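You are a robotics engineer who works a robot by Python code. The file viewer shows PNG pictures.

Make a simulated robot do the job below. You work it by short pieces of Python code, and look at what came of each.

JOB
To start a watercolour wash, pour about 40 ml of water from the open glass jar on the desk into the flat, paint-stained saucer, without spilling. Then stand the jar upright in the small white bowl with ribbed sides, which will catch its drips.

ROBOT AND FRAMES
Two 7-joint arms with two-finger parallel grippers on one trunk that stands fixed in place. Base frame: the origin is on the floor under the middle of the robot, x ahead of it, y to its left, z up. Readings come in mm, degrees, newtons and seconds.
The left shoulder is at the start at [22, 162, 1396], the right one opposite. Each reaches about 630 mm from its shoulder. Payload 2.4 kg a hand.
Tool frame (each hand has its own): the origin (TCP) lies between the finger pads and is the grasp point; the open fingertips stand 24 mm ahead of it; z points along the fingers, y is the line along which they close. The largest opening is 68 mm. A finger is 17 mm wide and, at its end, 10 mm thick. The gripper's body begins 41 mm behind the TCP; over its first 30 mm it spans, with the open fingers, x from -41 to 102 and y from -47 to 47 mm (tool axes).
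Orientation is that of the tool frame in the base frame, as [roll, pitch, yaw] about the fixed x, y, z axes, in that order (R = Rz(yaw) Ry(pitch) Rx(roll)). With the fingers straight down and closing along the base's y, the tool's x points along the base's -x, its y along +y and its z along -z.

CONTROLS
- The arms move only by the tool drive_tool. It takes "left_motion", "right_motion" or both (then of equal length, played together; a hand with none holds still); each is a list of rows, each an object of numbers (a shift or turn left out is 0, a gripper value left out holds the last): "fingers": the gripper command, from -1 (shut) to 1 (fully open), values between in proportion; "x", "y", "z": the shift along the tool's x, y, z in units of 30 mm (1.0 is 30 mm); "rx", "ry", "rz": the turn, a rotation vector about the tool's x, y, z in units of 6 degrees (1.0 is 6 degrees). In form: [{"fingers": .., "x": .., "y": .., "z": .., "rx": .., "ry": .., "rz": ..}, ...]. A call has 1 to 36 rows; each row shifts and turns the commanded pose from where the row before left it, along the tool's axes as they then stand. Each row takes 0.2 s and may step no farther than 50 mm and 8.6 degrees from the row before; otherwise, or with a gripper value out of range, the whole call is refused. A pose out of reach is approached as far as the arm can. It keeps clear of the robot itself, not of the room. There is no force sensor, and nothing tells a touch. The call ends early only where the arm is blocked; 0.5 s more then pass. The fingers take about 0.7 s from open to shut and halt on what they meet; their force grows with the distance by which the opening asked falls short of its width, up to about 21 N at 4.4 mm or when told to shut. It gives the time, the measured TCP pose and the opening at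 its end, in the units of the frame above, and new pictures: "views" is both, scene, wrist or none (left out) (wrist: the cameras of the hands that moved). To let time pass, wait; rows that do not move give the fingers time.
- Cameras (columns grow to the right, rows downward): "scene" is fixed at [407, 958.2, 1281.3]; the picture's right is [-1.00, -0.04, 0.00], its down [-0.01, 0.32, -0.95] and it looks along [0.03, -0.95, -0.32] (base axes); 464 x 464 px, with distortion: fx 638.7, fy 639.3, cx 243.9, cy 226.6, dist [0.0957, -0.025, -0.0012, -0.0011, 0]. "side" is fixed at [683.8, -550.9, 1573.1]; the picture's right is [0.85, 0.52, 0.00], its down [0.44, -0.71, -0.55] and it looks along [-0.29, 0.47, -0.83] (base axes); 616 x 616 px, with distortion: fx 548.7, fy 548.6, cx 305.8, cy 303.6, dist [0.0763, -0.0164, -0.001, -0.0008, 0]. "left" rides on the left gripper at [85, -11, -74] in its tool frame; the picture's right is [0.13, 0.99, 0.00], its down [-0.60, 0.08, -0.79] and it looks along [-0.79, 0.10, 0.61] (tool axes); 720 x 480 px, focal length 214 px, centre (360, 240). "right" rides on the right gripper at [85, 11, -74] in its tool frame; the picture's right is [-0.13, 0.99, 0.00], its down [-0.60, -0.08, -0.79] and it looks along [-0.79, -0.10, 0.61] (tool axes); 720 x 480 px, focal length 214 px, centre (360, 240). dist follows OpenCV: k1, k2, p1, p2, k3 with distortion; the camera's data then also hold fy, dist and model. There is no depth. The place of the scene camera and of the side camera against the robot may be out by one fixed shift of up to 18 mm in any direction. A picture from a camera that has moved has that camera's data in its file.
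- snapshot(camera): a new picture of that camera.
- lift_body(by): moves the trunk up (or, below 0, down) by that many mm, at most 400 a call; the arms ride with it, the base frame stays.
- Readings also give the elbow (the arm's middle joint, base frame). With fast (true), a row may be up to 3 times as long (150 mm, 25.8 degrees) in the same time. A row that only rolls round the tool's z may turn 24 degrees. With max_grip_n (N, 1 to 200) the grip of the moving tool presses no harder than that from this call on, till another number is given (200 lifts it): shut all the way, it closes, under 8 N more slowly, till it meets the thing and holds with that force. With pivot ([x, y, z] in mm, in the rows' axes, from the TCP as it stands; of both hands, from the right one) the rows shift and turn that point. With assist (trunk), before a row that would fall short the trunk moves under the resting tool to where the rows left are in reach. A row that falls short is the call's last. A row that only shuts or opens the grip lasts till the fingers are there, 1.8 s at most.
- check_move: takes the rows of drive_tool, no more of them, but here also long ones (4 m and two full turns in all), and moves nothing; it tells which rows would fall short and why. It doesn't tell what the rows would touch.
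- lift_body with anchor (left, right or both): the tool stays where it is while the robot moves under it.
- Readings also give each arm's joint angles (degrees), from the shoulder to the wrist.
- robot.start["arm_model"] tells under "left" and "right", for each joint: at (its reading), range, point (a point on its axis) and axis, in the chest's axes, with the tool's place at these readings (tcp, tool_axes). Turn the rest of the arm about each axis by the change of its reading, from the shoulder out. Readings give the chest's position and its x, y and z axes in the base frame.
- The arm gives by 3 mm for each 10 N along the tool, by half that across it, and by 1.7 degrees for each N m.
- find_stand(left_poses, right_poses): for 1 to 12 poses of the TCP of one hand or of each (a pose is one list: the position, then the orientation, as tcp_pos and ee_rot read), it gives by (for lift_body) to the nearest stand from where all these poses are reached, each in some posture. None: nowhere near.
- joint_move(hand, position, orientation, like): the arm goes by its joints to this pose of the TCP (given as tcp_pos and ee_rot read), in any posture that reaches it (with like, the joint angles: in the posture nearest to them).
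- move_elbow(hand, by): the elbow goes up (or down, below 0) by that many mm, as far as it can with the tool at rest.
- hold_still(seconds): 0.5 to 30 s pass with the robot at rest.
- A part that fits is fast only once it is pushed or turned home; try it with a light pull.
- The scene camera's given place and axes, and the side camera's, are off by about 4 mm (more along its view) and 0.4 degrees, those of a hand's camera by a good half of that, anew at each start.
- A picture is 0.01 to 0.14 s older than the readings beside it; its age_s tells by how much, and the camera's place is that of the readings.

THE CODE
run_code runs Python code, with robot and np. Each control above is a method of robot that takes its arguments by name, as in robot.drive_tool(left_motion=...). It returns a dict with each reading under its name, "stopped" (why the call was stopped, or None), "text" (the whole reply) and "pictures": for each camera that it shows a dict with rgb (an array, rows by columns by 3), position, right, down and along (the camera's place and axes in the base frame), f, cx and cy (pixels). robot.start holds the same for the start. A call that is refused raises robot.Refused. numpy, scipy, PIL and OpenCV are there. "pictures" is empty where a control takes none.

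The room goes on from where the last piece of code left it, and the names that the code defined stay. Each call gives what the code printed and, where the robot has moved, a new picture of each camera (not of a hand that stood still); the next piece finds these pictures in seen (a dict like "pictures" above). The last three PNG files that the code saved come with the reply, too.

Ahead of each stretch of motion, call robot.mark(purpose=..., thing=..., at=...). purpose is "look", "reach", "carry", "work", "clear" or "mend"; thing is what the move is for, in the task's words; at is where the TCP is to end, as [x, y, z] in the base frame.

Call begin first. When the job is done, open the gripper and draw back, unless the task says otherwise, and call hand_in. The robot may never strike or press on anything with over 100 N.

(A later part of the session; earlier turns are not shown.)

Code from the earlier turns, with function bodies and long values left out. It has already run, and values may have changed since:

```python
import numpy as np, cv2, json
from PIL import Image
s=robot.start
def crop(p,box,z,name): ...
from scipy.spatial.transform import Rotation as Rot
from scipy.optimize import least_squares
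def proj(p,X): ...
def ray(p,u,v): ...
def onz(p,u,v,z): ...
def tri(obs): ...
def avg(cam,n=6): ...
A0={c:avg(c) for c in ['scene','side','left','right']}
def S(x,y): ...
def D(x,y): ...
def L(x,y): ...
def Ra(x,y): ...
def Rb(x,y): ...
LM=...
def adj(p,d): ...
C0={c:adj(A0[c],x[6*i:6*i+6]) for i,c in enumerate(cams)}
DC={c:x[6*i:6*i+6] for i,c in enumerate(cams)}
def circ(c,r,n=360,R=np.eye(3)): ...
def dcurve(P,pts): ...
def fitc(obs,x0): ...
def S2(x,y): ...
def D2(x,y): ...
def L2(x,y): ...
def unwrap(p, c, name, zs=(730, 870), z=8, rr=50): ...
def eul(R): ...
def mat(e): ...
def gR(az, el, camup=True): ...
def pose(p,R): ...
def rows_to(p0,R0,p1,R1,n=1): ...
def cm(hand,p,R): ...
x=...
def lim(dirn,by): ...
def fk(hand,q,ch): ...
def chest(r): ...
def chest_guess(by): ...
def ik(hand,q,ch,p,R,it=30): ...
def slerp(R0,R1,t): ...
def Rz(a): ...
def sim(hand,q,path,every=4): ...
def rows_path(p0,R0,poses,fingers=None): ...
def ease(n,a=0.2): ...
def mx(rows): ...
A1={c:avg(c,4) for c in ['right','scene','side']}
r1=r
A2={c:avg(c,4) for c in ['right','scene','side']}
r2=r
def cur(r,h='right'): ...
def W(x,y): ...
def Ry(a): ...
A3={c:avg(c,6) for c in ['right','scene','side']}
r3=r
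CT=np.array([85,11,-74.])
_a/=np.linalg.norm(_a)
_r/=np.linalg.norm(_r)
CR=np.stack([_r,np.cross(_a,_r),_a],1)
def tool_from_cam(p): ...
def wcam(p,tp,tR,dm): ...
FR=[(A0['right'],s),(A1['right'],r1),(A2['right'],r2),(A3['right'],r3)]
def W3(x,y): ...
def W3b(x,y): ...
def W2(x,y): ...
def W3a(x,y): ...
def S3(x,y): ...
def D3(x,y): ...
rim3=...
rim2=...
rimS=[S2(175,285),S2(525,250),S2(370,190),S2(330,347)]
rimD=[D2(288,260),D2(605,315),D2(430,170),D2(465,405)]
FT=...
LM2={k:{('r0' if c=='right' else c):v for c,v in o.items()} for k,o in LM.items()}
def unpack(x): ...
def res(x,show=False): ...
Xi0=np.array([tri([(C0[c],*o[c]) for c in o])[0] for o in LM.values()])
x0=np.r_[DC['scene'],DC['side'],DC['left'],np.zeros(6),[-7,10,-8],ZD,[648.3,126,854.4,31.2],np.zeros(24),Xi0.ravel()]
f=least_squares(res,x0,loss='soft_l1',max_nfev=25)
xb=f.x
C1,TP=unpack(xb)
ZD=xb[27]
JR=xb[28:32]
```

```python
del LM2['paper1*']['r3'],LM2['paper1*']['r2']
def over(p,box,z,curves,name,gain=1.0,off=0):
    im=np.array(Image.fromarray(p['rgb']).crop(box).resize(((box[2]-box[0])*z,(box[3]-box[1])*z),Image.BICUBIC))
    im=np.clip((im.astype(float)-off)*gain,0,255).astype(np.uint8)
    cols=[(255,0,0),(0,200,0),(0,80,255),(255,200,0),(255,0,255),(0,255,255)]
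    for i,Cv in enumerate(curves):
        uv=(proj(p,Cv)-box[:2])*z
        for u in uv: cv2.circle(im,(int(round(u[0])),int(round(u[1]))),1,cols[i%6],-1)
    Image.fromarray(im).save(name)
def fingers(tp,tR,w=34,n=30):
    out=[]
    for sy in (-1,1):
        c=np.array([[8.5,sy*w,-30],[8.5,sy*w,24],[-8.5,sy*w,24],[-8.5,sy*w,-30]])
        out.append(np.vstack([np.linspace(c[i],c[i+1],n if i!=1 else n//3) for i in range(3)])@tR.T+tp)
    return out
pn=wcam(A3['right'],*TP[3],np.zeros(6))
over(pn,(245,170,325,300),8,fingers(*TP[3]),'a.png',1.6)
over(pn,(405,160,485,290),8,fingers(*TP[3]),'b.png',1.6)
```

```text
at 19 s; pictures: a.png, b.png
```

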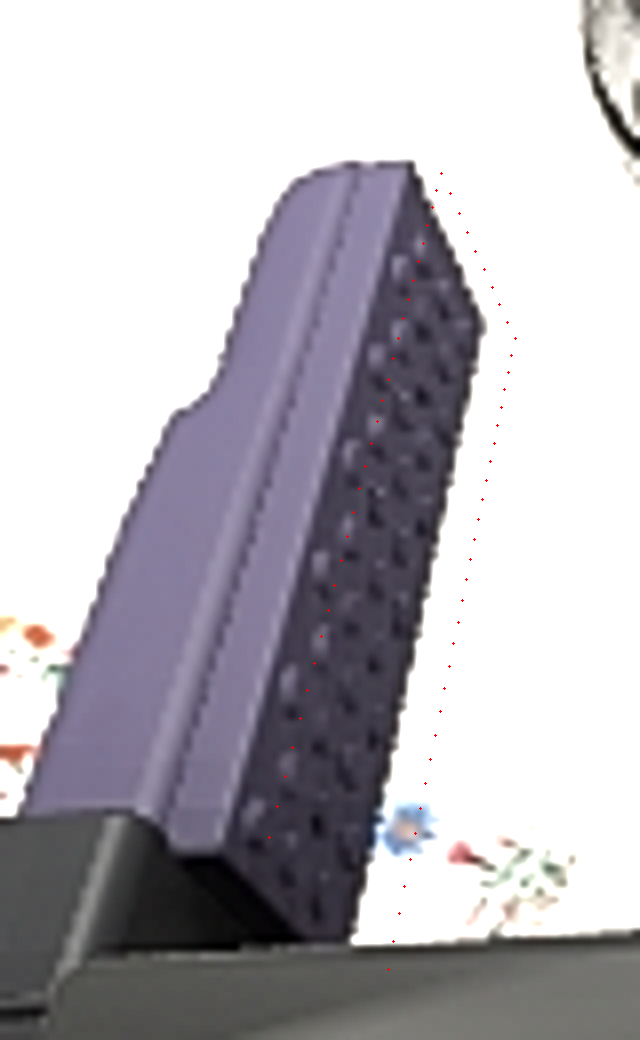

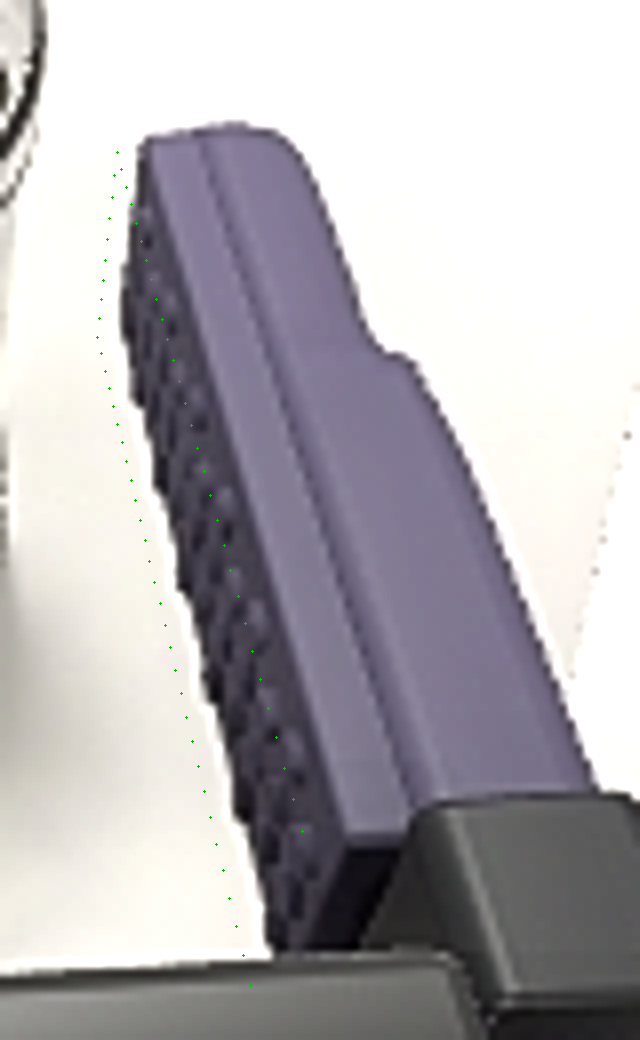

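```python
w=35.9
FT=[('r3',[8.5,-w,24],(245+411/8,170+162/8)),('r3',[-8.5,-w,24],(245+484/8,170+325/8)),('r3',[8.5,w,24],(405+143/8,160+142/8)),('r3',[-8.5,w,24],(405+122/8,160+305/8)),
    ('scene',[8.5,w,24],S3(468,163)),('scene',[-8.5,w,24],S3(483,227)),('scene',[8.5,-w,24],S3(556,293)),('side',[8.5,-w,24],D3(508,120)),('side',[-8.5,-w,24],D3(487,163))]
f=least_squares(res,x0,loss='soft_l1',max_nfev=25); xb=f.x; res(xb,True)
np.set_printoptions(suppress=True,linewidth=160)
print(xb[:24].reshape(4,6).round(2),xb[24:32].round(1),xb[32:56].reshape(4,6).round(2))
C1,TP=unpack(xb); DM=xb[18:24]; ZD=xb[27]; JR=xb[28:32]
print('tool',TP[3][0].round(1),'jar rim in tool',(TP[3][1].T@(JR[:3]-TP[3][0])).round(1))
def rz_fit(obs,c,x0):
    f=least_squares(lambda x:np.concatenate([dcurve(proj(p,circ([c[0],c[1],x[0]],x[1])),np.array(pts)) for p,pts in obs]),x0); return f.x.round(2),np.abs(f.fun).max().round(1)
print('rim inner',rz_fit([(C1['r3'],[W3(*a) for a in [(155,400),(180,510),(280,595),(480,635),(700,600),(870,505),(950,410),(962,330),(925,220)]])],JR,[852,28]))
print('neck bottom line (far)',rz_fit([(C1['r3'],[W3(*a) for a in [(240,450),(350,362),(480,295),(620,277),(780,305),(900,365)]]),(C1['r2'],[W2(*a) for a in [(215,285),(310,217),(430,198),(550,215),(610,245)]])],JR,[838,31]))
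print('shoulder ring',rz_fit([(C1['r3'],[W3(*a) for a in [(135,700),(200,850),(330,920),(1050,600),(1020,700),(900,840)]])],JR,[828,36]))
print('ring 2',rz_fit([(C1['r3'],[W3(*a) for a in [(250,940),(400,1008),(550,1024),(750,990),(900,900),(1010,780),(650,443),(790,465),(430,490),(300,580)]])],JR,[820,35]))
print('water',rz_fit([(C1['r3'],[W3(*a) for a in [(420,620),(520,580),(640,563),(740,568),(250,830),(965,720)]]+[W3b(*a) for a in [(200,400),(300,455),(450,485),(640,460),(790,385)]]),(C1['r2'],[W2(*a) for a in [(195,640),(260,715),(400,748),(550,720),(650,640)]]),(C1['scene'],[S2(188,520),S2(556,480),S2(410,408),S2(350,582)]),(C1['side'],[D2(370,305),D2(480,350),D2(400,555)])],JR,[807,33]))
print('foot',rz_fit([(C1['r3'],[W3b(*a) for a in [(300,745),(430,835),(570,862),(720,830),(840,735)]]),(C1['r2'],[W2(*a) for a in [(320,1050),(450,1085),(600,1045)]])],JR,[745,35]))
unwrap(C1['r3'],JR[:2],'a.png',zs=(730,880),z=7);unwrap(C1['r2'],JR[:2],'b.png',zs=(730,880),z=7)
```

```text
pen_tip [ 498.5 -294.7  743.9] {}
pen_end [ 323.5 -289.4  742.8] {}
b1_tip [ 502.3 -252.4  745.4] {'r2': [np.float64(-0.3), np.float64(0.2)], 'r1': [np.float64(0.3), np.float64(0.1)]}
b1_end [ 315.5 -262.3  743.6] {}
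b2_tip [ 488.8 -227.6  743.4] {'r2': [np.float64(0.1), np.float64(-0.1)], 'r1': [np.float64(-0.2), np.float64(-0.0)]}
b2_end [ 319.6 -215.8  741.2] {}
b3_end [441.4   6.3 758.6] {}
b3_tip [471.  178.  748.2] {}
tape [ 539.7 -261.5  752. ] {}
dot1* [364.3 160.7 740.3] {}
dot2* [361.3 312.  740.3] {}
knob [ 519.  -503.1  800.7] {}
hook [584.2 353.2 754.6] {'r3': [np.float64(0.1), np.float64(-0.4)], 'r2': [np.float64(-0.0), np.float64(-0.2)]}
corner_r* [ 285.2 -816.8  740.3] {}
splash* [ 658.6 -521.3  740.4] {}
paper1* [654.5  16.5 740.3] {}
paper2* [ 656.8 -130.   740.4] {}
yellow [511.   67.  747.6] {'r2': [np.float64(-0.1), np.float64(-0.2)]}
red [419.2  64.8 747.6] {}
dot3* [356.1 252.8 740.4] {}
r3 [-0.1  0.4  0.1  0.3  0.4  0.4  0.2 -0.  -0.2 -0.2  0.2  0.4  0.5  0.4
  0.1  0.2  0.1 -0.8]
r2 [-0.1 -0.1  0.1  0.  -0.  -0.3 -0.7 -0.1  0.2 -0.  -0.3 -0.5 -0.1]
scene [-0.1 -1.  -0.   0.4]
side [-0.2 -0.3 -0.1 -0.5]
r3 [8.5, -35.9, 24] [-0.4 -0. ]
r3 [-8.5, -35.9, 24] [0.1 0.4]
r3 [8.5, 35.9, 24] [ 0.5 -0.8]
r3 [-8.5, 35.9, 24] [0.  2.2]
scene [8.5, 35.9, 24] [-0.2 -0. ]
scene [-8.5, 35.9, 24] [-0.5  0.5]
scene [8.5, -35.9, 24] [-0.1 -0. ]
side [8.5, -35.9, 24] [ 0.6 -0.8]
side [-8.5, -35.9, 24] [-0.5  0.4]
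[[-3.78 19.19 -3.81  0.08  0.2  -0.03]
 [-4.45  7.37 -5.57  0.11  0.18  0.18]
 [ 0.77 -1.66 -0.87 -0.1  -0.09  0.02]
 [-0.68 -0.72  0.53 -0.17 -0.34 -0.3 ]] [ -3.8  10.2  -4.3 740.3 652.3 125.9 853.4  32. ] [[ 0.39 -0.18  0.58 -0.11  0.02  0.07]
 [ 0.76  0.44  0.92 -0.04 -0.02  0.02]
 [-0.11  1.22  0.61  0.08  0.03 -0.05]
 [ 0.12  0.24  1.9  -0.09  0.03 -0.17]]
tool [585.1  92.7 855.5] jar rim in tool [ 6.7  0.8 74.7]
rim inner (array([853.39,  28.93]), np.float64(0.8))
neck bottom line (far) (array([839.04,  29.49]), np.float64(0.6))
shoulder ring (array([831.21,  36.58]), np.float64(0.8))
ring 2 (array([819.73,  34.28]), np.float64(1.9))
water (array([806.04,  34.18]), np.float64(1.4))
foot (array([743.34,  37.61]), np.float64(0.6))
at 19 s; pictures: a.png, b.png
```

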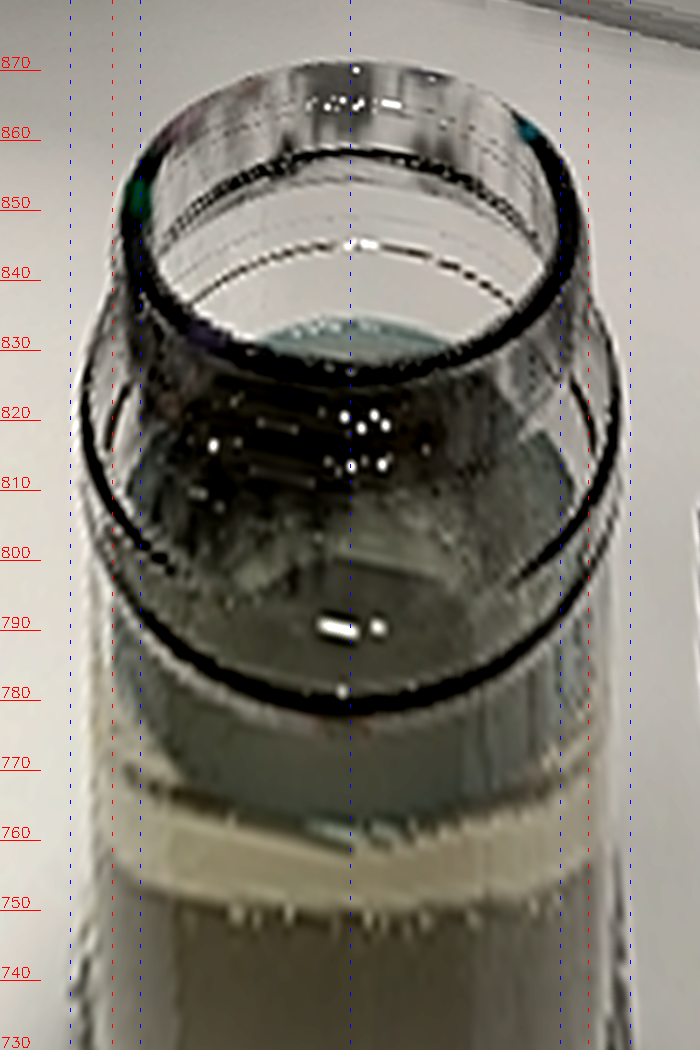

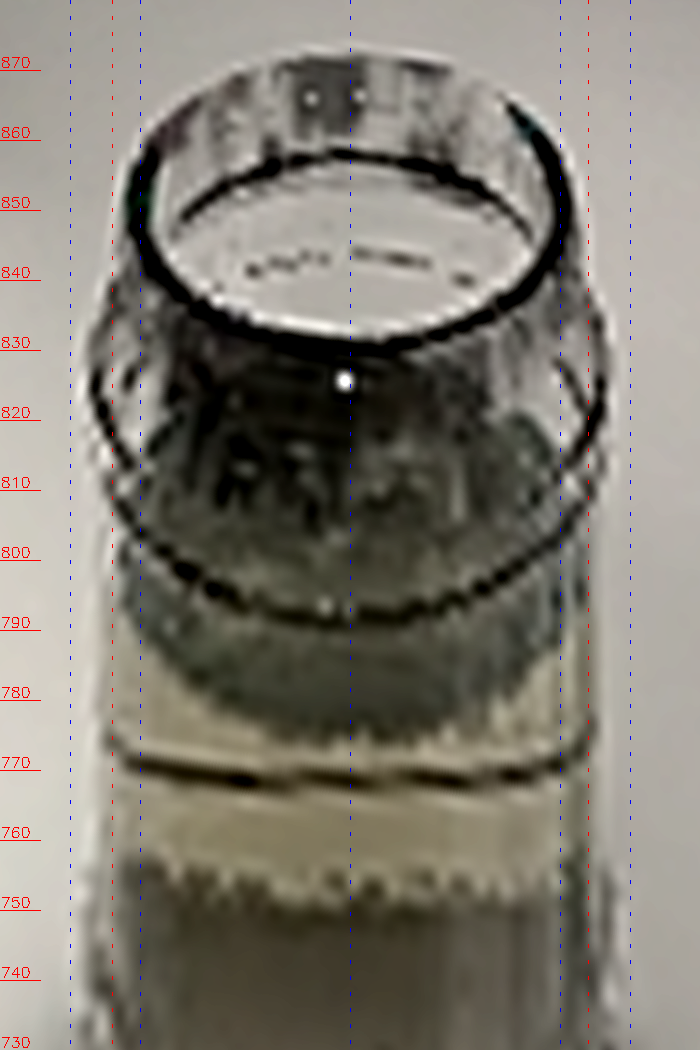

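```python
tp,tR=TP[3]
N=JR[:3]-[0,0,5.5]; pg=N-13*tR[:,2]
path=[(tp+(pg-tp)*t,tR) for t in ease(8,0.4)]
rows=rows_path(tp,tR,path); print(robot.check_move(right_motion=rows+[dict(x=0.8)])['text'],pg)
robot.mark(purpose='reach',thing='open glass jar',at=[float(v) for v in pg])
r=robot.drive_tool(right_motion=rows); print(r['text'])
A4={c:avg(c,4) for c in ['right','scene','side']}; r4=r
def toolpose(p,r):
    a,Ra_=tool_from_cam(p); b,Rb2=cur(r); return (a+b)/2,slerp(Ra_,Rb2,0.4)
def fix(p,c): return adj(p,xb[0:6] if c=='scene' else xb[6:12])
t4=toolpose(A4['right'],r); c4=wcam(A4['right'],*t4,DM); print(t4[0],tool_from_cam(A4['right'])[0])
over(c4,(260,130,470,320),5,[circ(JR[:3],JR[3],90)],'a.png')
crop(A4['scene'],(55,270,185,400),8,'b.png')
crop(A4['side'],(430,215,540,315),9,'c.png')
```

```text
every row is in reach [640.83848048 120.0476828  849.45550345]
time_s: 21.3
left_tcp_pos: [137.0, 335.1, 490.5]
left_ee_rot: [-179.8, -0.1, 179.9]
left_opening: 67.8
left_joint angles: [-45.2, 36.0, 27.3, 120.6, 44.4, -67.7, -1.2]
left_elbow: [-62.0, 315.0, 757.7]
right_tcp_pos: [641.2, 122.1, 849.1]
right_ee_rot: [-179.5, -83.2, 26.4]
right_opening: 68.1
right_joint angles: [104.7, -8.3, -81.7, 40.4, 17.8, -23.6, -115.3]
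right_elbow: [323.6, -100.6, 860.6]
right joints allow a turn about the tool's z of: [340.0, -130.0]
trunk travel left (down, up): [-84.0, 766.0]
chest position: [76.9, 1.3, 871.7]
chest axes: [[0.9552, -0.0006, -0.296], [0.0, 1.0, -0.0022], [0.296, 0.0021, 0.9552]]
[641.05993948 121.28126765 848.55655812] [640.91987897 120.46253529 848.01311624]
at 21 s; pictures: scene, right, side, a.png, b.png, c.png
```

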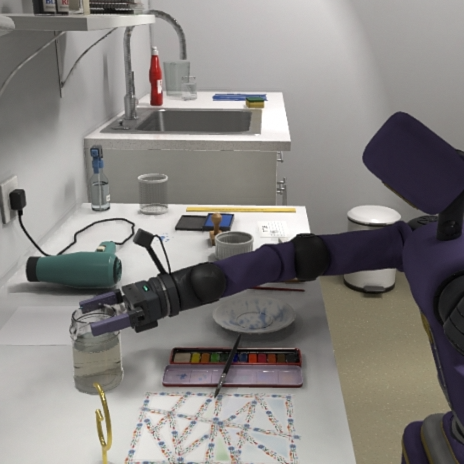

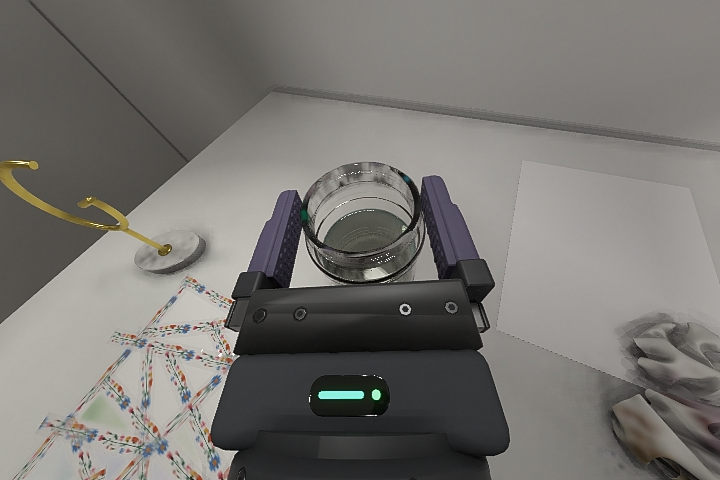

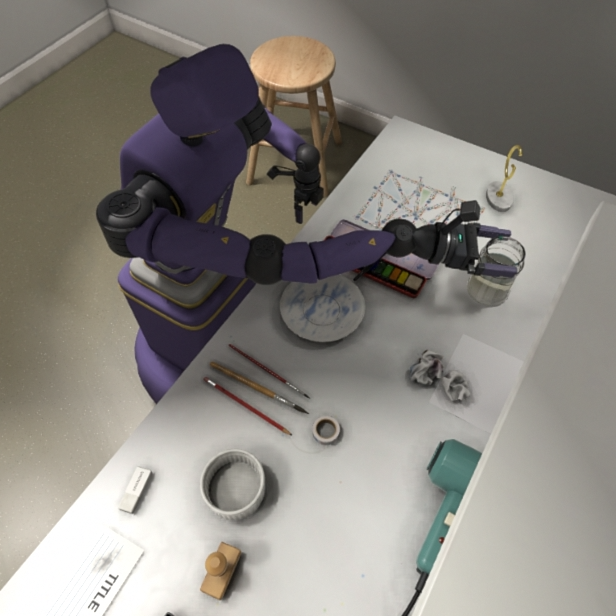

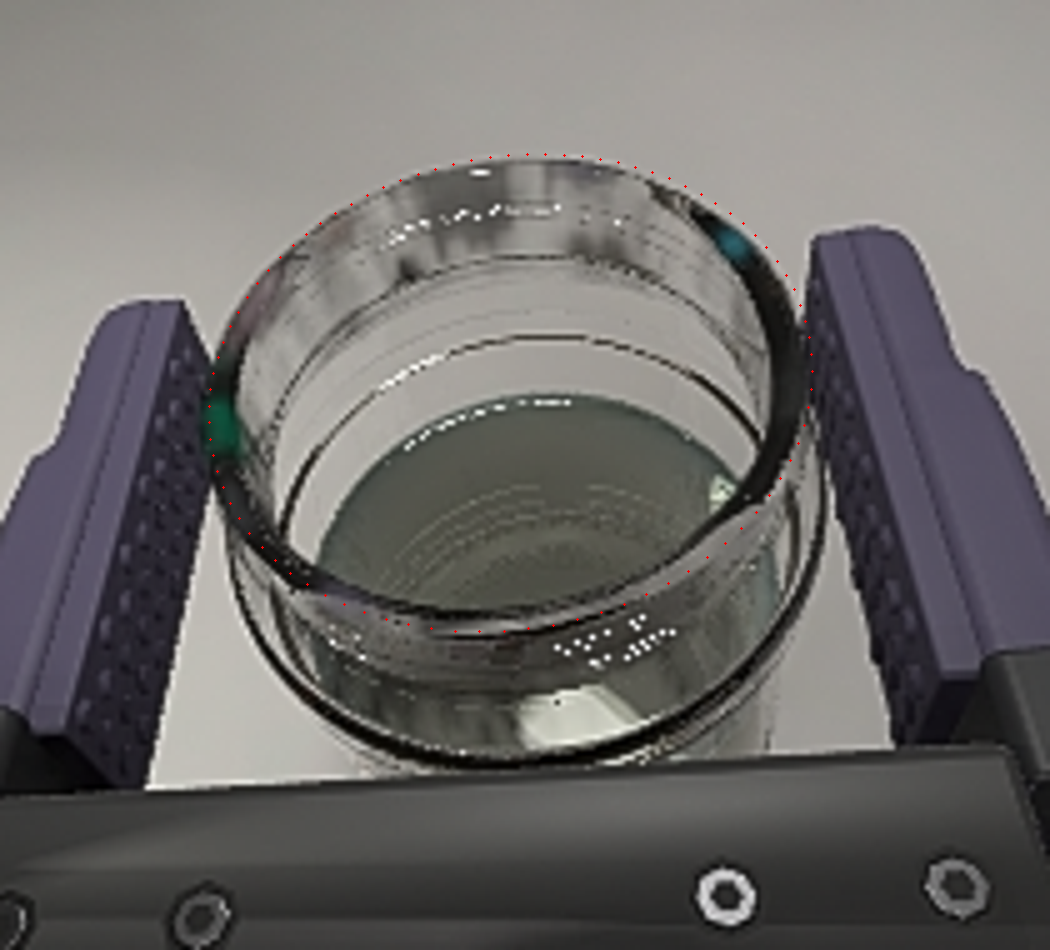

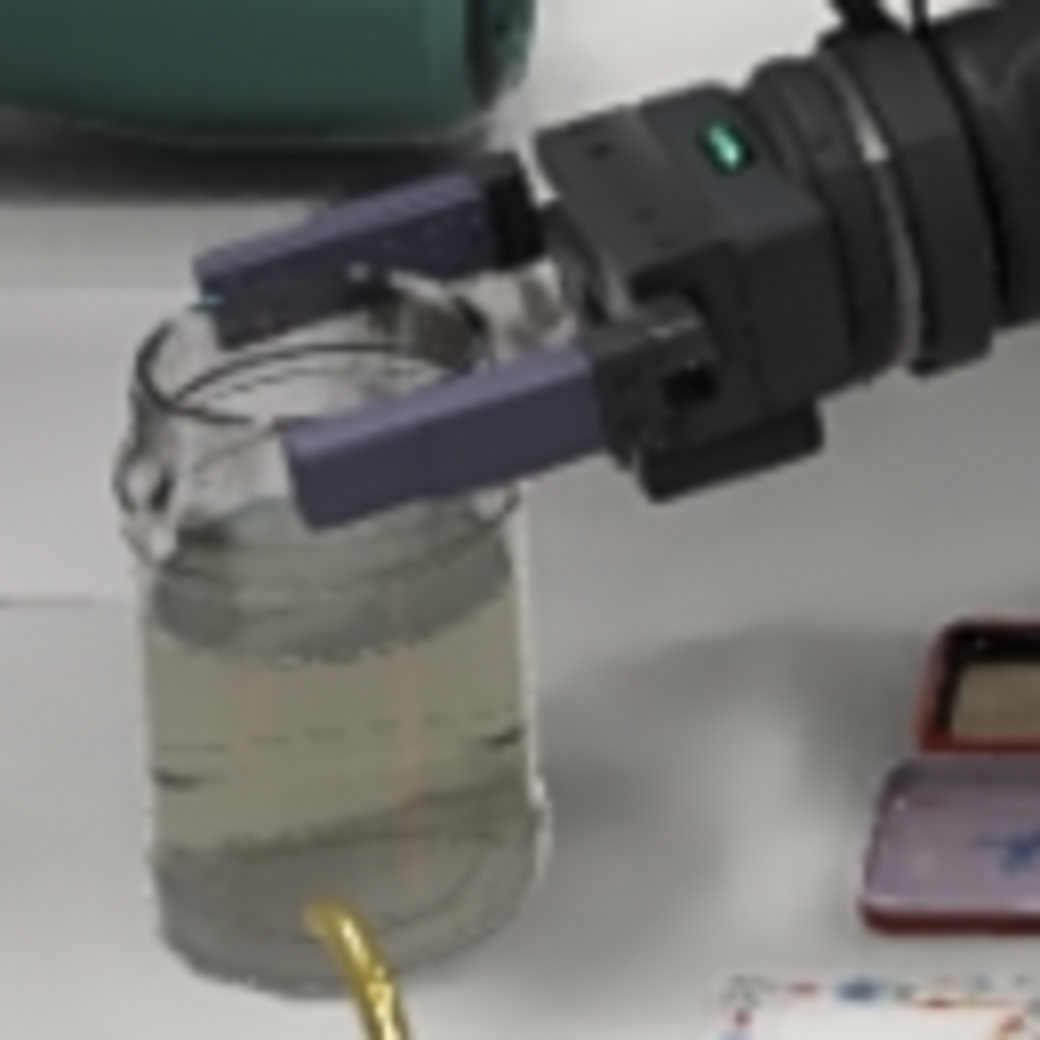

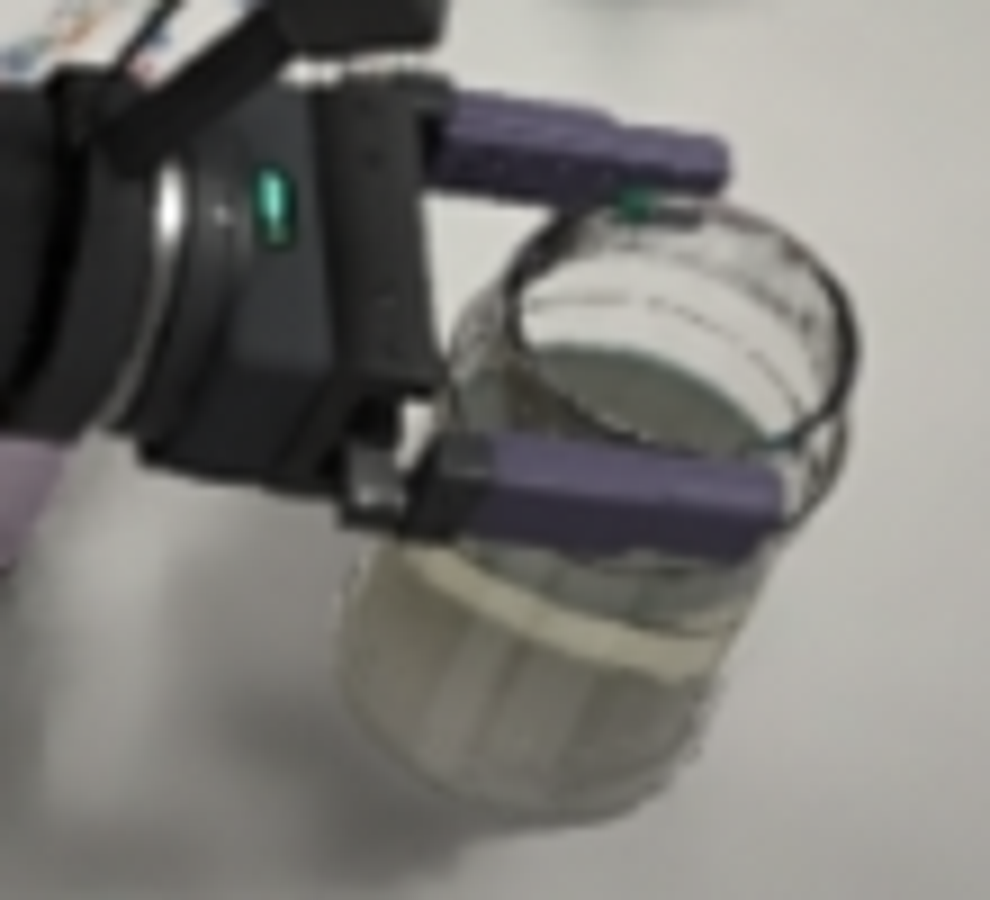

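```python
robot.mark(purpose='reach',thing='open glass jar',at=[float(v) for v in r['right_tcp_pos']])
r=robot.drive_tool(right_motion=[dict(fingers=-1)]); print(r['text'])
A5={c:avg(c,4) for c in ['right','scene','side']}; r5=r
t5=toolpose(A5['right'],r); c5=wcam(A5['right'],*t5,DM); print(t5[0])
over(c5,(280,145,445,295),7,[],'a.png')
crop(A5['scene'],(55,270,185,400),8,'b.png')
```

```text
time_s: 22.4
left_tcp_pos: [136.9, 335.1, 490.5]
left_ee_rot: [-179.8, -0.1, 179.9]
left_opening: 67.8
left_joint angles: [-45.2, 36.0, 27.2, 120.6, 44.5, -67.7, -1.2]
left_elbow: [-62.0, 315.0, 757.7]
right_tcp_pos: [641.1, 122.1, 849.3]
right_ee_rot: [-179.2, -83.0, 26.1]
right_opening: 62.0
right_joint angles: [104.8, -8.5, -81.8, 40.1, 18.1, -23.7, -115.5]
right_elbow: [324.0, -102.1, 862.3]
right joints allow a turn about the tool's z of: [340.0, -130.0]
trunk travel left (down, up): [-84.0, 766.0]
chest position: [76.6, 1.1, 871.8]
chest axes: [[0.9553, -0.0007, -0.2957], [0.0001, 1.0, -0.002], [0.2957, 0.0018, 0.9553]]
[640.97675549 121.34513532 848.75244851]
at 22 s; pictures: scene, right, side, a.png, b.png
```

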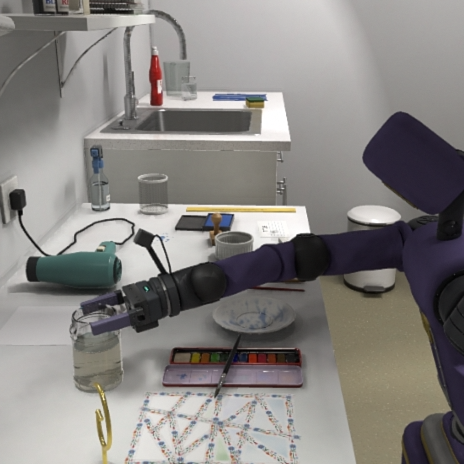

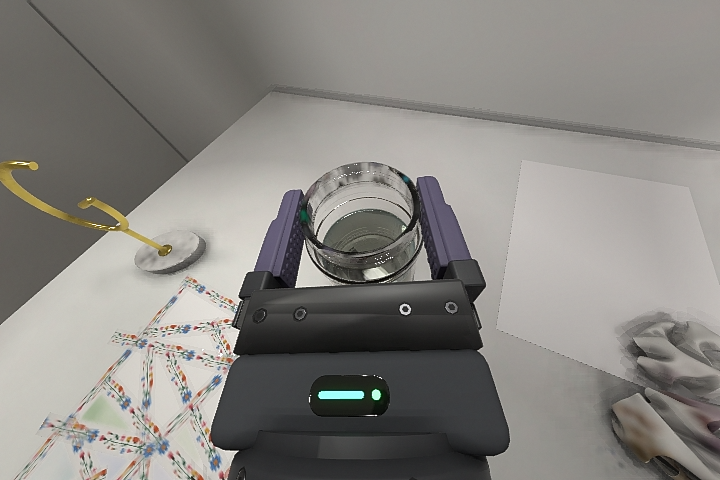

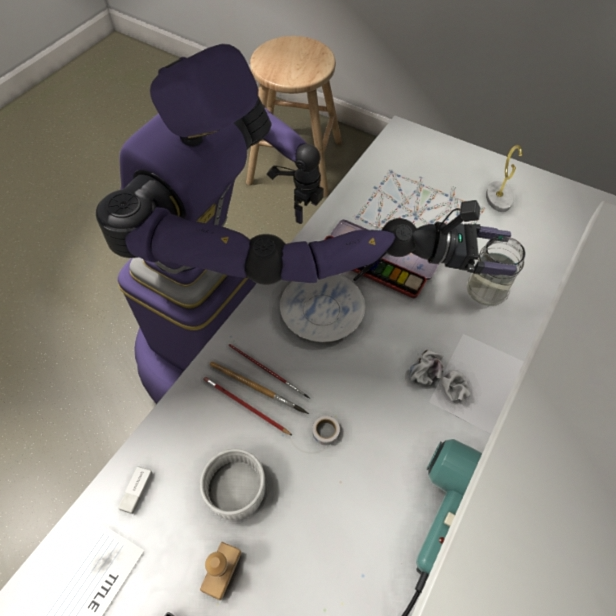

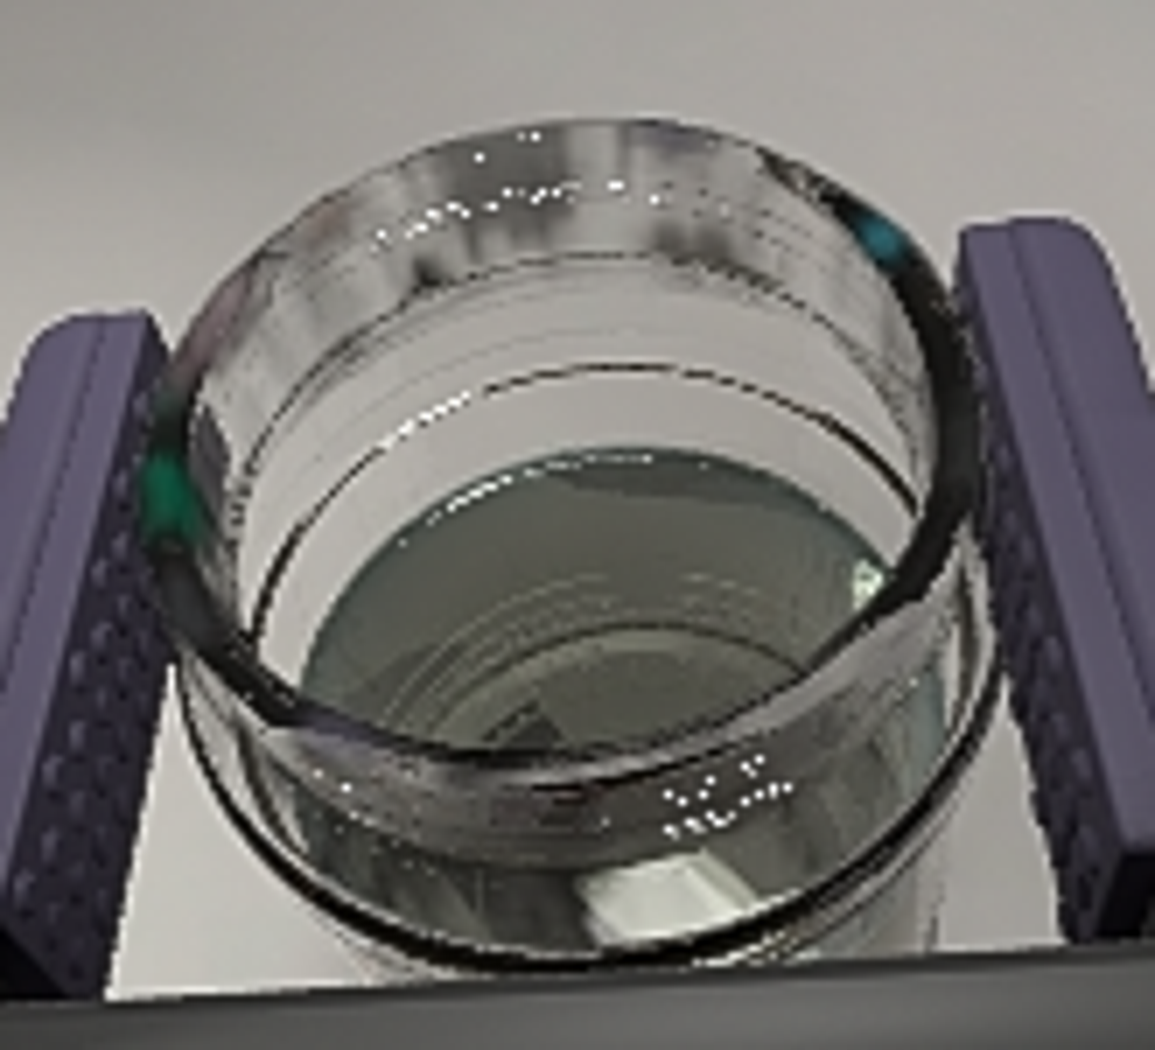

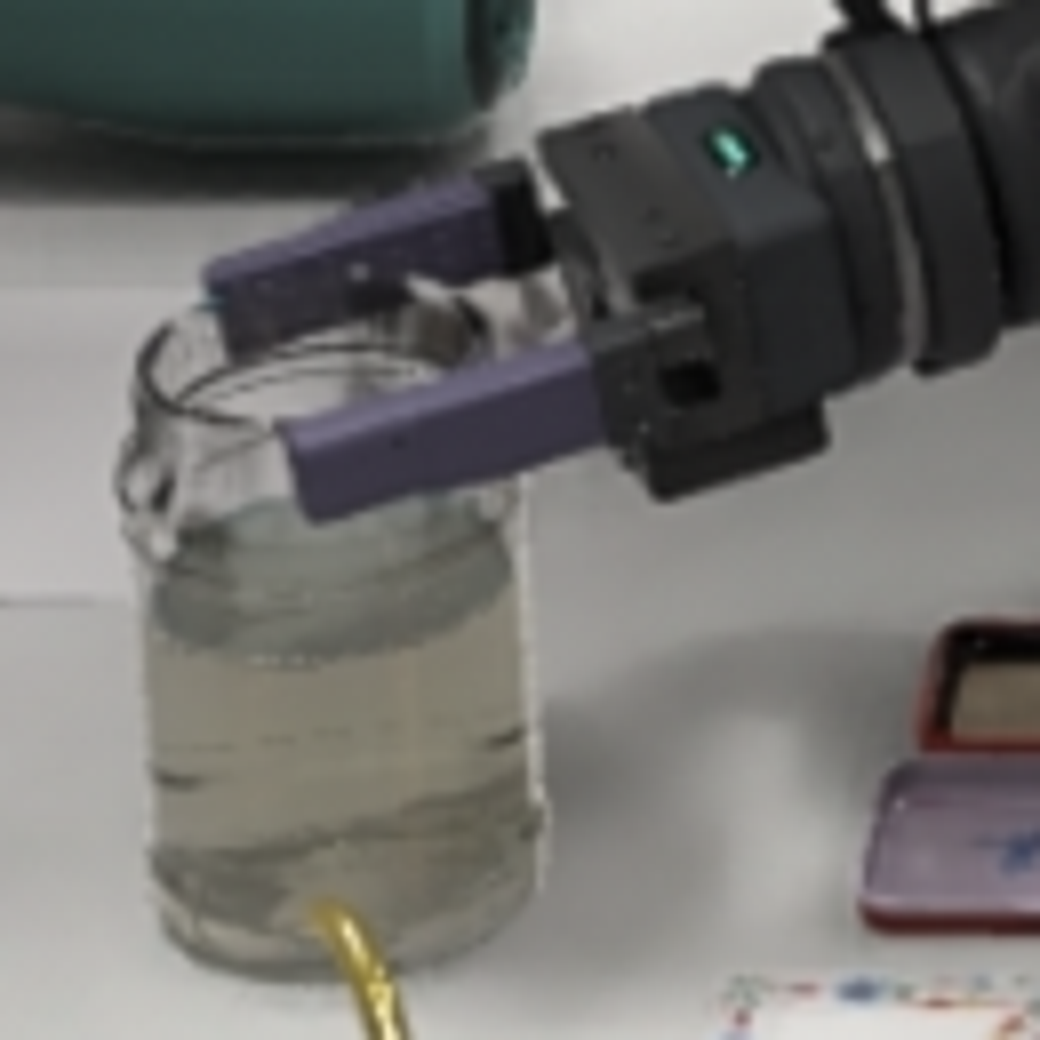

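```python
def W5(x,y): return (280+x/7,145+y/7)
def W4(x,y): return (260+x/5,130+y/5)
rim5=[W5(*a) for a in [(141,500),(157,390),(205,300),(280,230),(400,158),(520,124),(620,119),(740,138),(850,193),(930,275),(975,390),(975,490),(925,597),(700,757),(550,787),(420,775),(265,722),(180,640)]]
rim4=[W4(*a) for a in [(205,425),(220,345),(280,255),(370,190),(460,163),(545,158),(650,178),(730,225),(790,300),(806,380),(765,497),(600,612),(490,636),(390,622),(290,580),(225,510)]]
def shiftfit(p,pts,c,r):
    f=least_squares(lambda d:np.r_[dcurve(proj(p,circ(c+d,r)),np.array(pts)),d*0.05],np.zeros(3)); return f.x,f.fun[:-3]
for rr_ in (31.5,32):
    for p,pts in [(C1['r2'],rim2),(C1['r3'],rim3),(c4,rim4),(c5,rim5)]:
        d,e=shiftfit(p,pts,JR[:3],rr_); print(rr_,d.round(2),np.abs(e).max().round(1))
RO=31.8
CW=[]
for p,pts in [(C1['r2'],rim2),(C1['r3'],rim3),(c4,rim4),(c5,rim5)]:
    d,e=shiftfit(p,pts,JR[:3],RO); q=dict(p); q['position']=p['position']-d; CW.append(q)
JT=t5[1].T@(JR[:3]+d-t5[0]); JA=t5[1].T@[0,0,1.]; print('rim in tool',JT.round(2),JA.round(3))
wat=[[W2(*a) for a in [(195,640),(260,715),(400,748),(550,720),(650,640)]],
 [W3(*a) for a in [(420,620),(520,580),(640,563),(740,568),(250,830),(965,720)]]+[W3b(*a) for a in [(200,400),(300,455),(450,485),(640,460),(790,385)]],
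 [W4(*a) for a in [(320,555),(360,480),(430,425),(540,393),(640,405),(720,455),(778,610)]],
 [W5(*a) for a in [(300,680),(330,600),(400,522),(490,472),(620,447),(740,462),(830,510),(885,565),(943,700)]]]
for i in range(4): print(i,rz_fit([(CW[i],wat[i])],JR,[807,33]))
print('all',rz_fit(list(zip(CW,wat)),JR,[807,33]))
print('scene',fitc([(C1['scene'],[S2(188,520),S2(556,480),S2(410,408),S2(350,582)]),(C1['side'],[D2(370,305),D2(480,350),D2(400,555),D2(260,480)])],[650,126,807,33]))
print('inner rim',rz_fit([(CW[3],[W5(*a) for a in [(185,420),(190,540),(250,640),(310,700),(450,740),(600,748),(810,665),(890,580),(935,450),(915,320)]])],JR,[853,29]))
print('neck bottom',rz_fit([(CW[3],[W5(*a) for a in [(250,460),(340,345),(480,272),(600,254),(760,282),(880,370)]]),(CW[1],[W3(*a) for a in [(240,450),(350,362),(480,295),(620,277),(780,305),(900,365)]])],JR,[839,29]))
print('ring',rz_fit([(CW[3],[W5(*a) for a in [(260,630),(305,525),(430,415),(520,378),(630,366),(760,390),(850,440),(910,500)]]),(CW[1],[W3(*a) for a in [(650,443),(790,465),(430,490),(300,580)]])],JR,[820,34]))
over(CW[1],(305,105,420,265),7,[circ([*JR[:2],806.3],33.3,90),circ([*JR[:2],745],31,90),circ(JR[:3],29,90),circ([*JR[:2],ZD+2],35,90)],'a.png')
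over(CW[3],(280,145,445,295),7,[circ([*JR[:2],806.3],33.3,90),circ([*JR[:2],745],31,90),circ(JR[:3],29,90)],'b.png')
over(C1['scene'],(55,290,140,400),10,[circ([*JR[:2],806.3],33.3,90),circ([*JR[:2],745],31,90),circ(JR[:3],RO,90),circ([*JR[:2],ZD+2],35,90)],'c.png')
```

```text
31.5 [-1.34 -0.63  1.02] 0.5
31.5 [-2.   -1.26  1.62] 0.8
31.5 [-1.34 -0.11  1.02] 0.8
31.5 [-1.97  0.3   1.04] 0.9
32 [ 2.35  1.34 -1.77] 0.5
32 [-0.16 -0.15  0.15] 0.8
32 [-0.36  0.56 -0.35] 0.8
32 [-1.01  0.98 -0.34] 0.9
rim in tool [ 6.21 -0.19 10.6 ] [ 0.993 -0.002 -0.12 ]
0 (array([804.86,  33.3 ]), np.float64(0.2))
1 (array([806.33,  34.12]), np.float64(1.2))
2 (array([805.64,  33.77]), np.float64(0.5))
3 (array([806.48,  33.46]), np.float64(0.5))
all (array([805.97,  33.82]), np.float64(1.4))
scene (array([652.3, 125.9, 806.4,  33.2]), array([-0.1,  0.3, -0. ,  0. ,  0.2, -0.2,  0.7, -0.8]))
inner rim (array([852.75,  28.8 ]), np.float64(1.2))
neck bottom (array([838.43,  30.62]), np.float64(0.8))
ring (array([820.31,  33.2 ]), np.float64(0.6))
at 22 s; pictures: a.png, b.png, c.png
```

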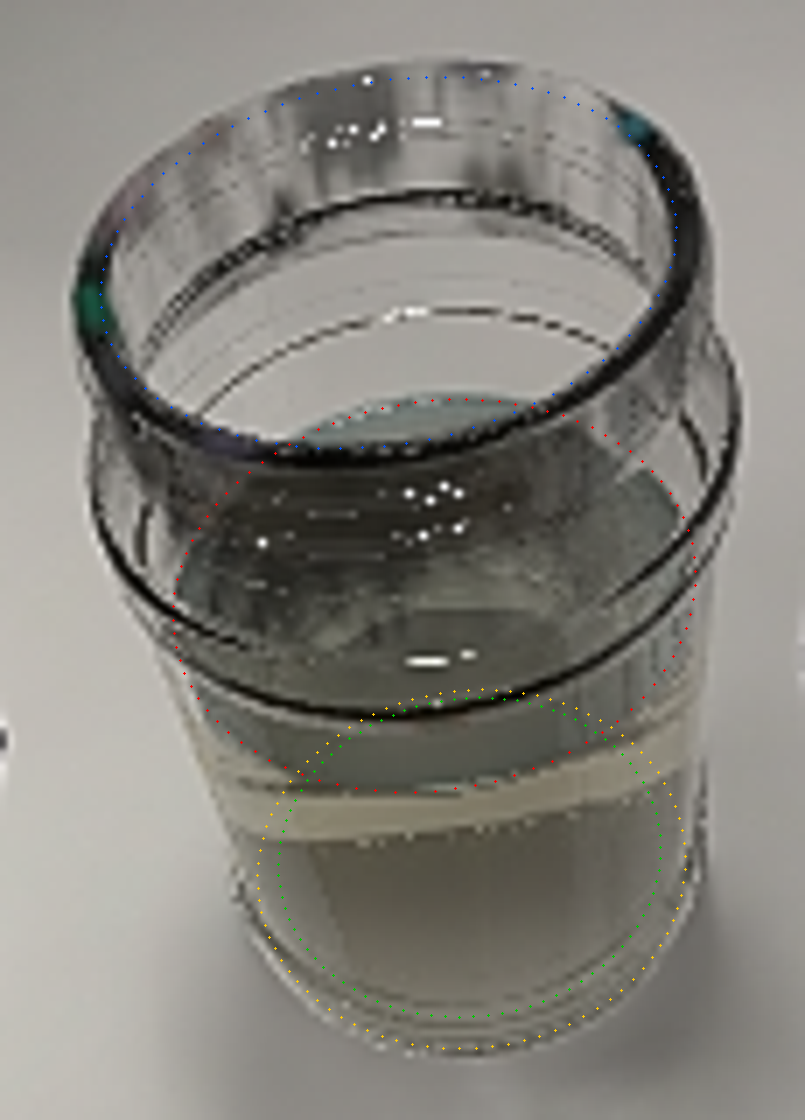

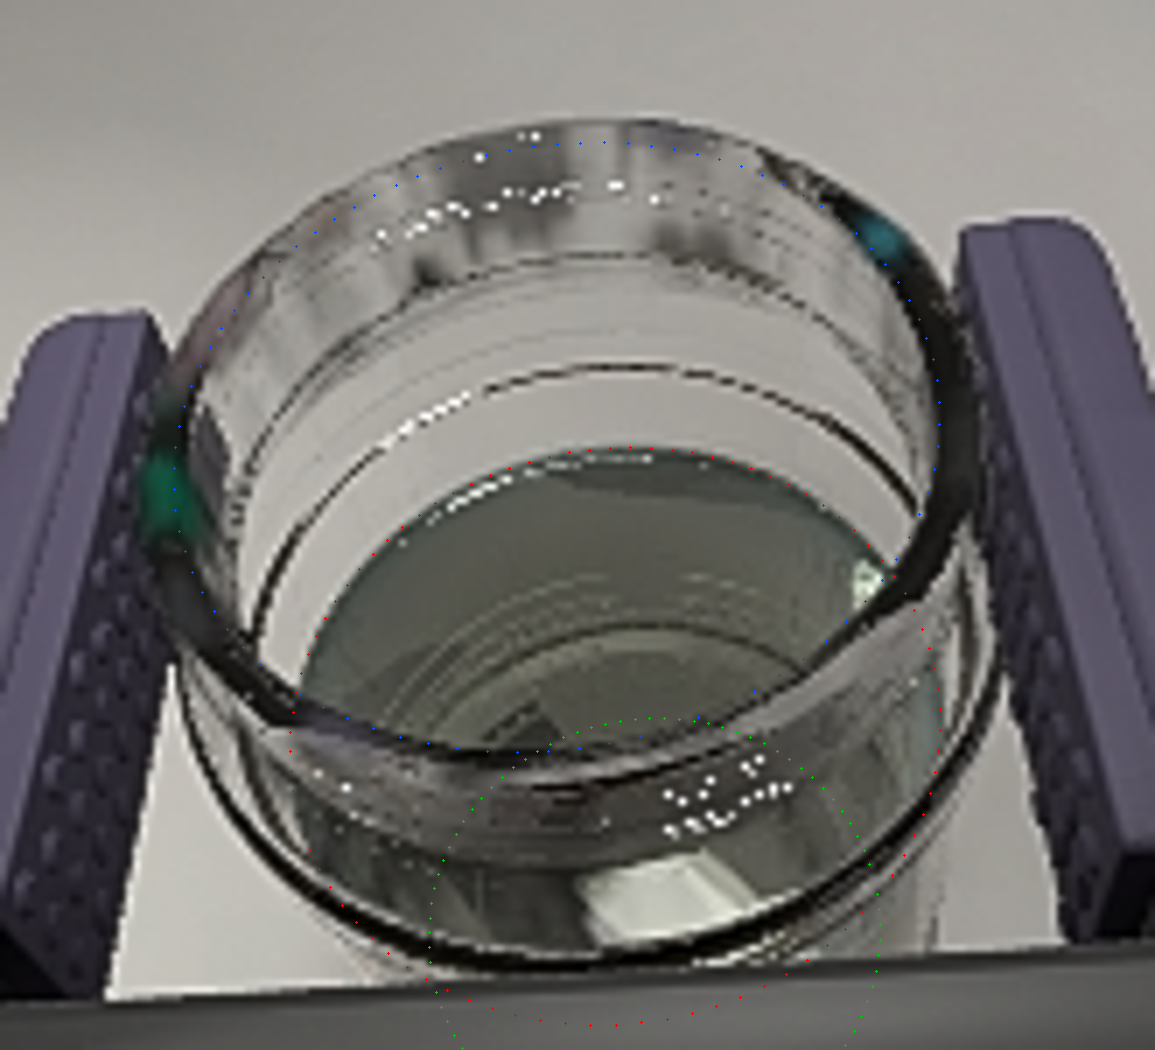

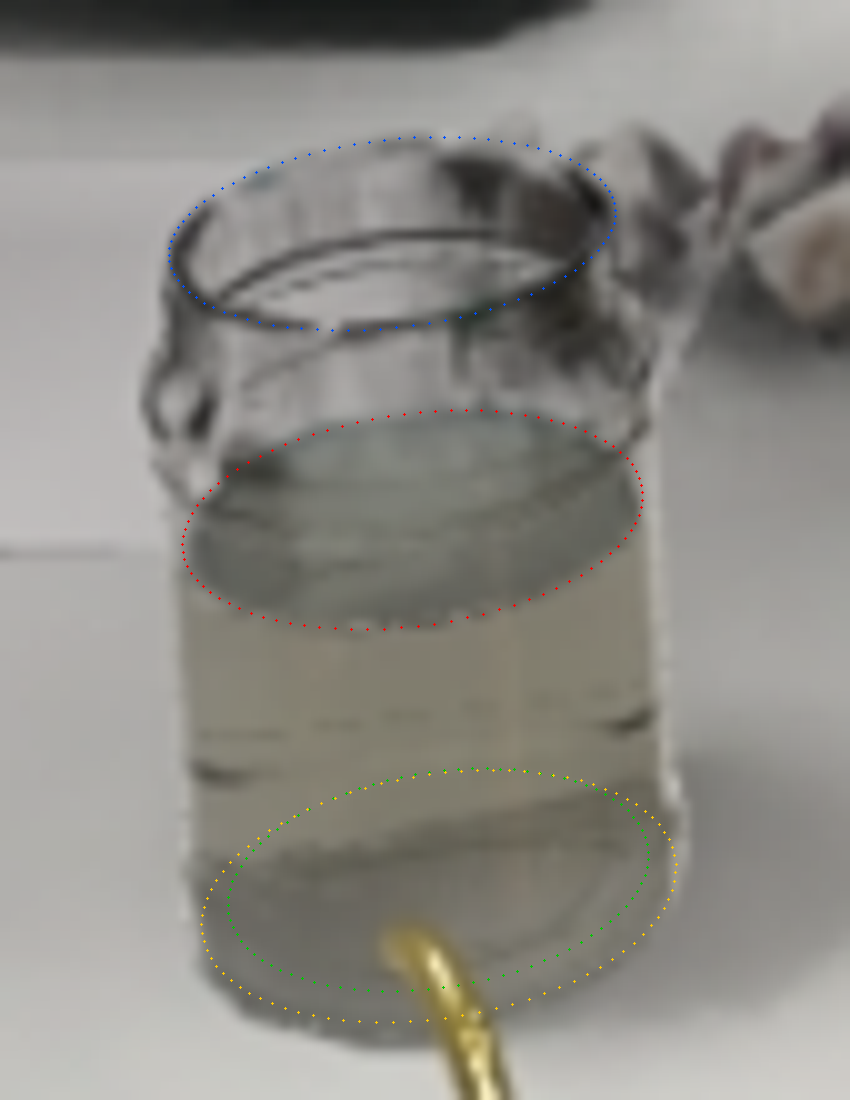

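```python
PD=np.array([0,13,16,20,23,31,33,98,101,106,109.]); PRr=np.array([29,29,30.5,33.5,34.3,34.3,33.5,33.5,34.3,33,29.])
dd=np.arange(0.05,109,0.1); rin=np.interp(dd,PD,PRr)
def vol(theta,h):
    # water below the level plane lying h above the rim's centre, jar tilted by theta
    t=np.radians(max(theta,1e-3)); x0=np.clip((-dd*np.cos(t)-h)/np.sin(t)/rin,-1,1)
    return (rin**2*(np.arccos(x0)-x0*np.sqrt(1-x0**2))).sum()*0.1/1000
V0=vol(0,-47.2); print('V0',V0)
for th in range(54,70): print(th,round(V0-vol(th,-29*np.sin(np.radians(th))),1),round(V0-vol(th,1-29*np.sin(np.radians(th))),1))
sa=fitc([(C1['scene'],[S(851,580),S(1184,578),S(1015,505),S(1020,657),S(900,632),S(1140,630)]),(C1['side'],[D(299,620),D(555,620),D(425,513),D(430,726),D(340,698),D(515,697)]),(C1['left'],[L(725,280),L(973,345),L(815,200),L(915,248)]),(C1['r0'],[Ra(600,275),Ra(861,205),Ra(765,125),Ra(815,300),Ra(660,168)])],[420,-80,760,70]);print('saucer',sa)
sw=fitc([(C1['side'],[D(371,630),D(480,630),D(425,585),D(428,677)]),(C1['left'],[L(805,303),L(910,328),L(848,265),L(868,364)]),(C1['r0'],[Ra(664,250),Ra(779,225),Ra(735,189),Ra(712,284)])],[420,-80,750,30]);print('well',sw)
bo=fitc([(C1['scene'],[S(859,273),S(1016,271),S(938,245),S(938,299)]),(C1['side'],[D(62,1150),D(256,1140),D(162,1048),D(155,1243)]),(C1['left'],[L(198,320),L(396,402),L(235,297),L(360,422)]),(C1['r0'],[Ra(156,380),Ra(205,347),Ra(185,425)])],[450,-400,790,45]);print('bowl outer',bo)
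crop(A0['scene'],(205,285,305,345),11,'a.png'); crop(A0['side'],(272,262,372,352),11,'b.png')
```

```text
V0 216.79314642126204
54 -22.7 -28.2
55 -17.4 -23.0
56 -11.8 -17.7
57 -6.0 -12.0
58 0.2 -6.0
59 6.7 0.4
60 13.6 7.1
61 20.8 14.2
62 28.3 21.5
63 35.8 29.0
64 43.5 36.6
65 51.2 44.3
66 58.9 52.0
67 66.6 59.8
68 74.2 67.4
69 81.8 75.0
saucer (array([420. , -71.7, 759.4,  74.8]), array([-0.2,  0.8, -0.3,  1.1,  0.4,  0.4,  0.6,  0. ,  0.6, -0.1,  0.6, -0.5, -0.3,  0. ,  0. , -2.6,  0.1, -0.1,  0.4,  0.5, -0.6]))
well (array([419.3, -71.6, 744.5,  33. ]), array([-0. , -0.5, -0.4,  0.2, -0.2, -0.2,  0. ,  0.2,  0.3,  0.9, -0.3, -0.2]))
bowl outer (array([ 472.8, -406.2,  784.8,   44.6]), array([-0.2,  0.7,  0.3,  0.2,  0.3,  0.3, -0. , -0.1, -0.9,  0.2, -0.3, -1.2,  0.3, -0.3,  1.6]))
at 22 s; pictures: a.png, b.png
```

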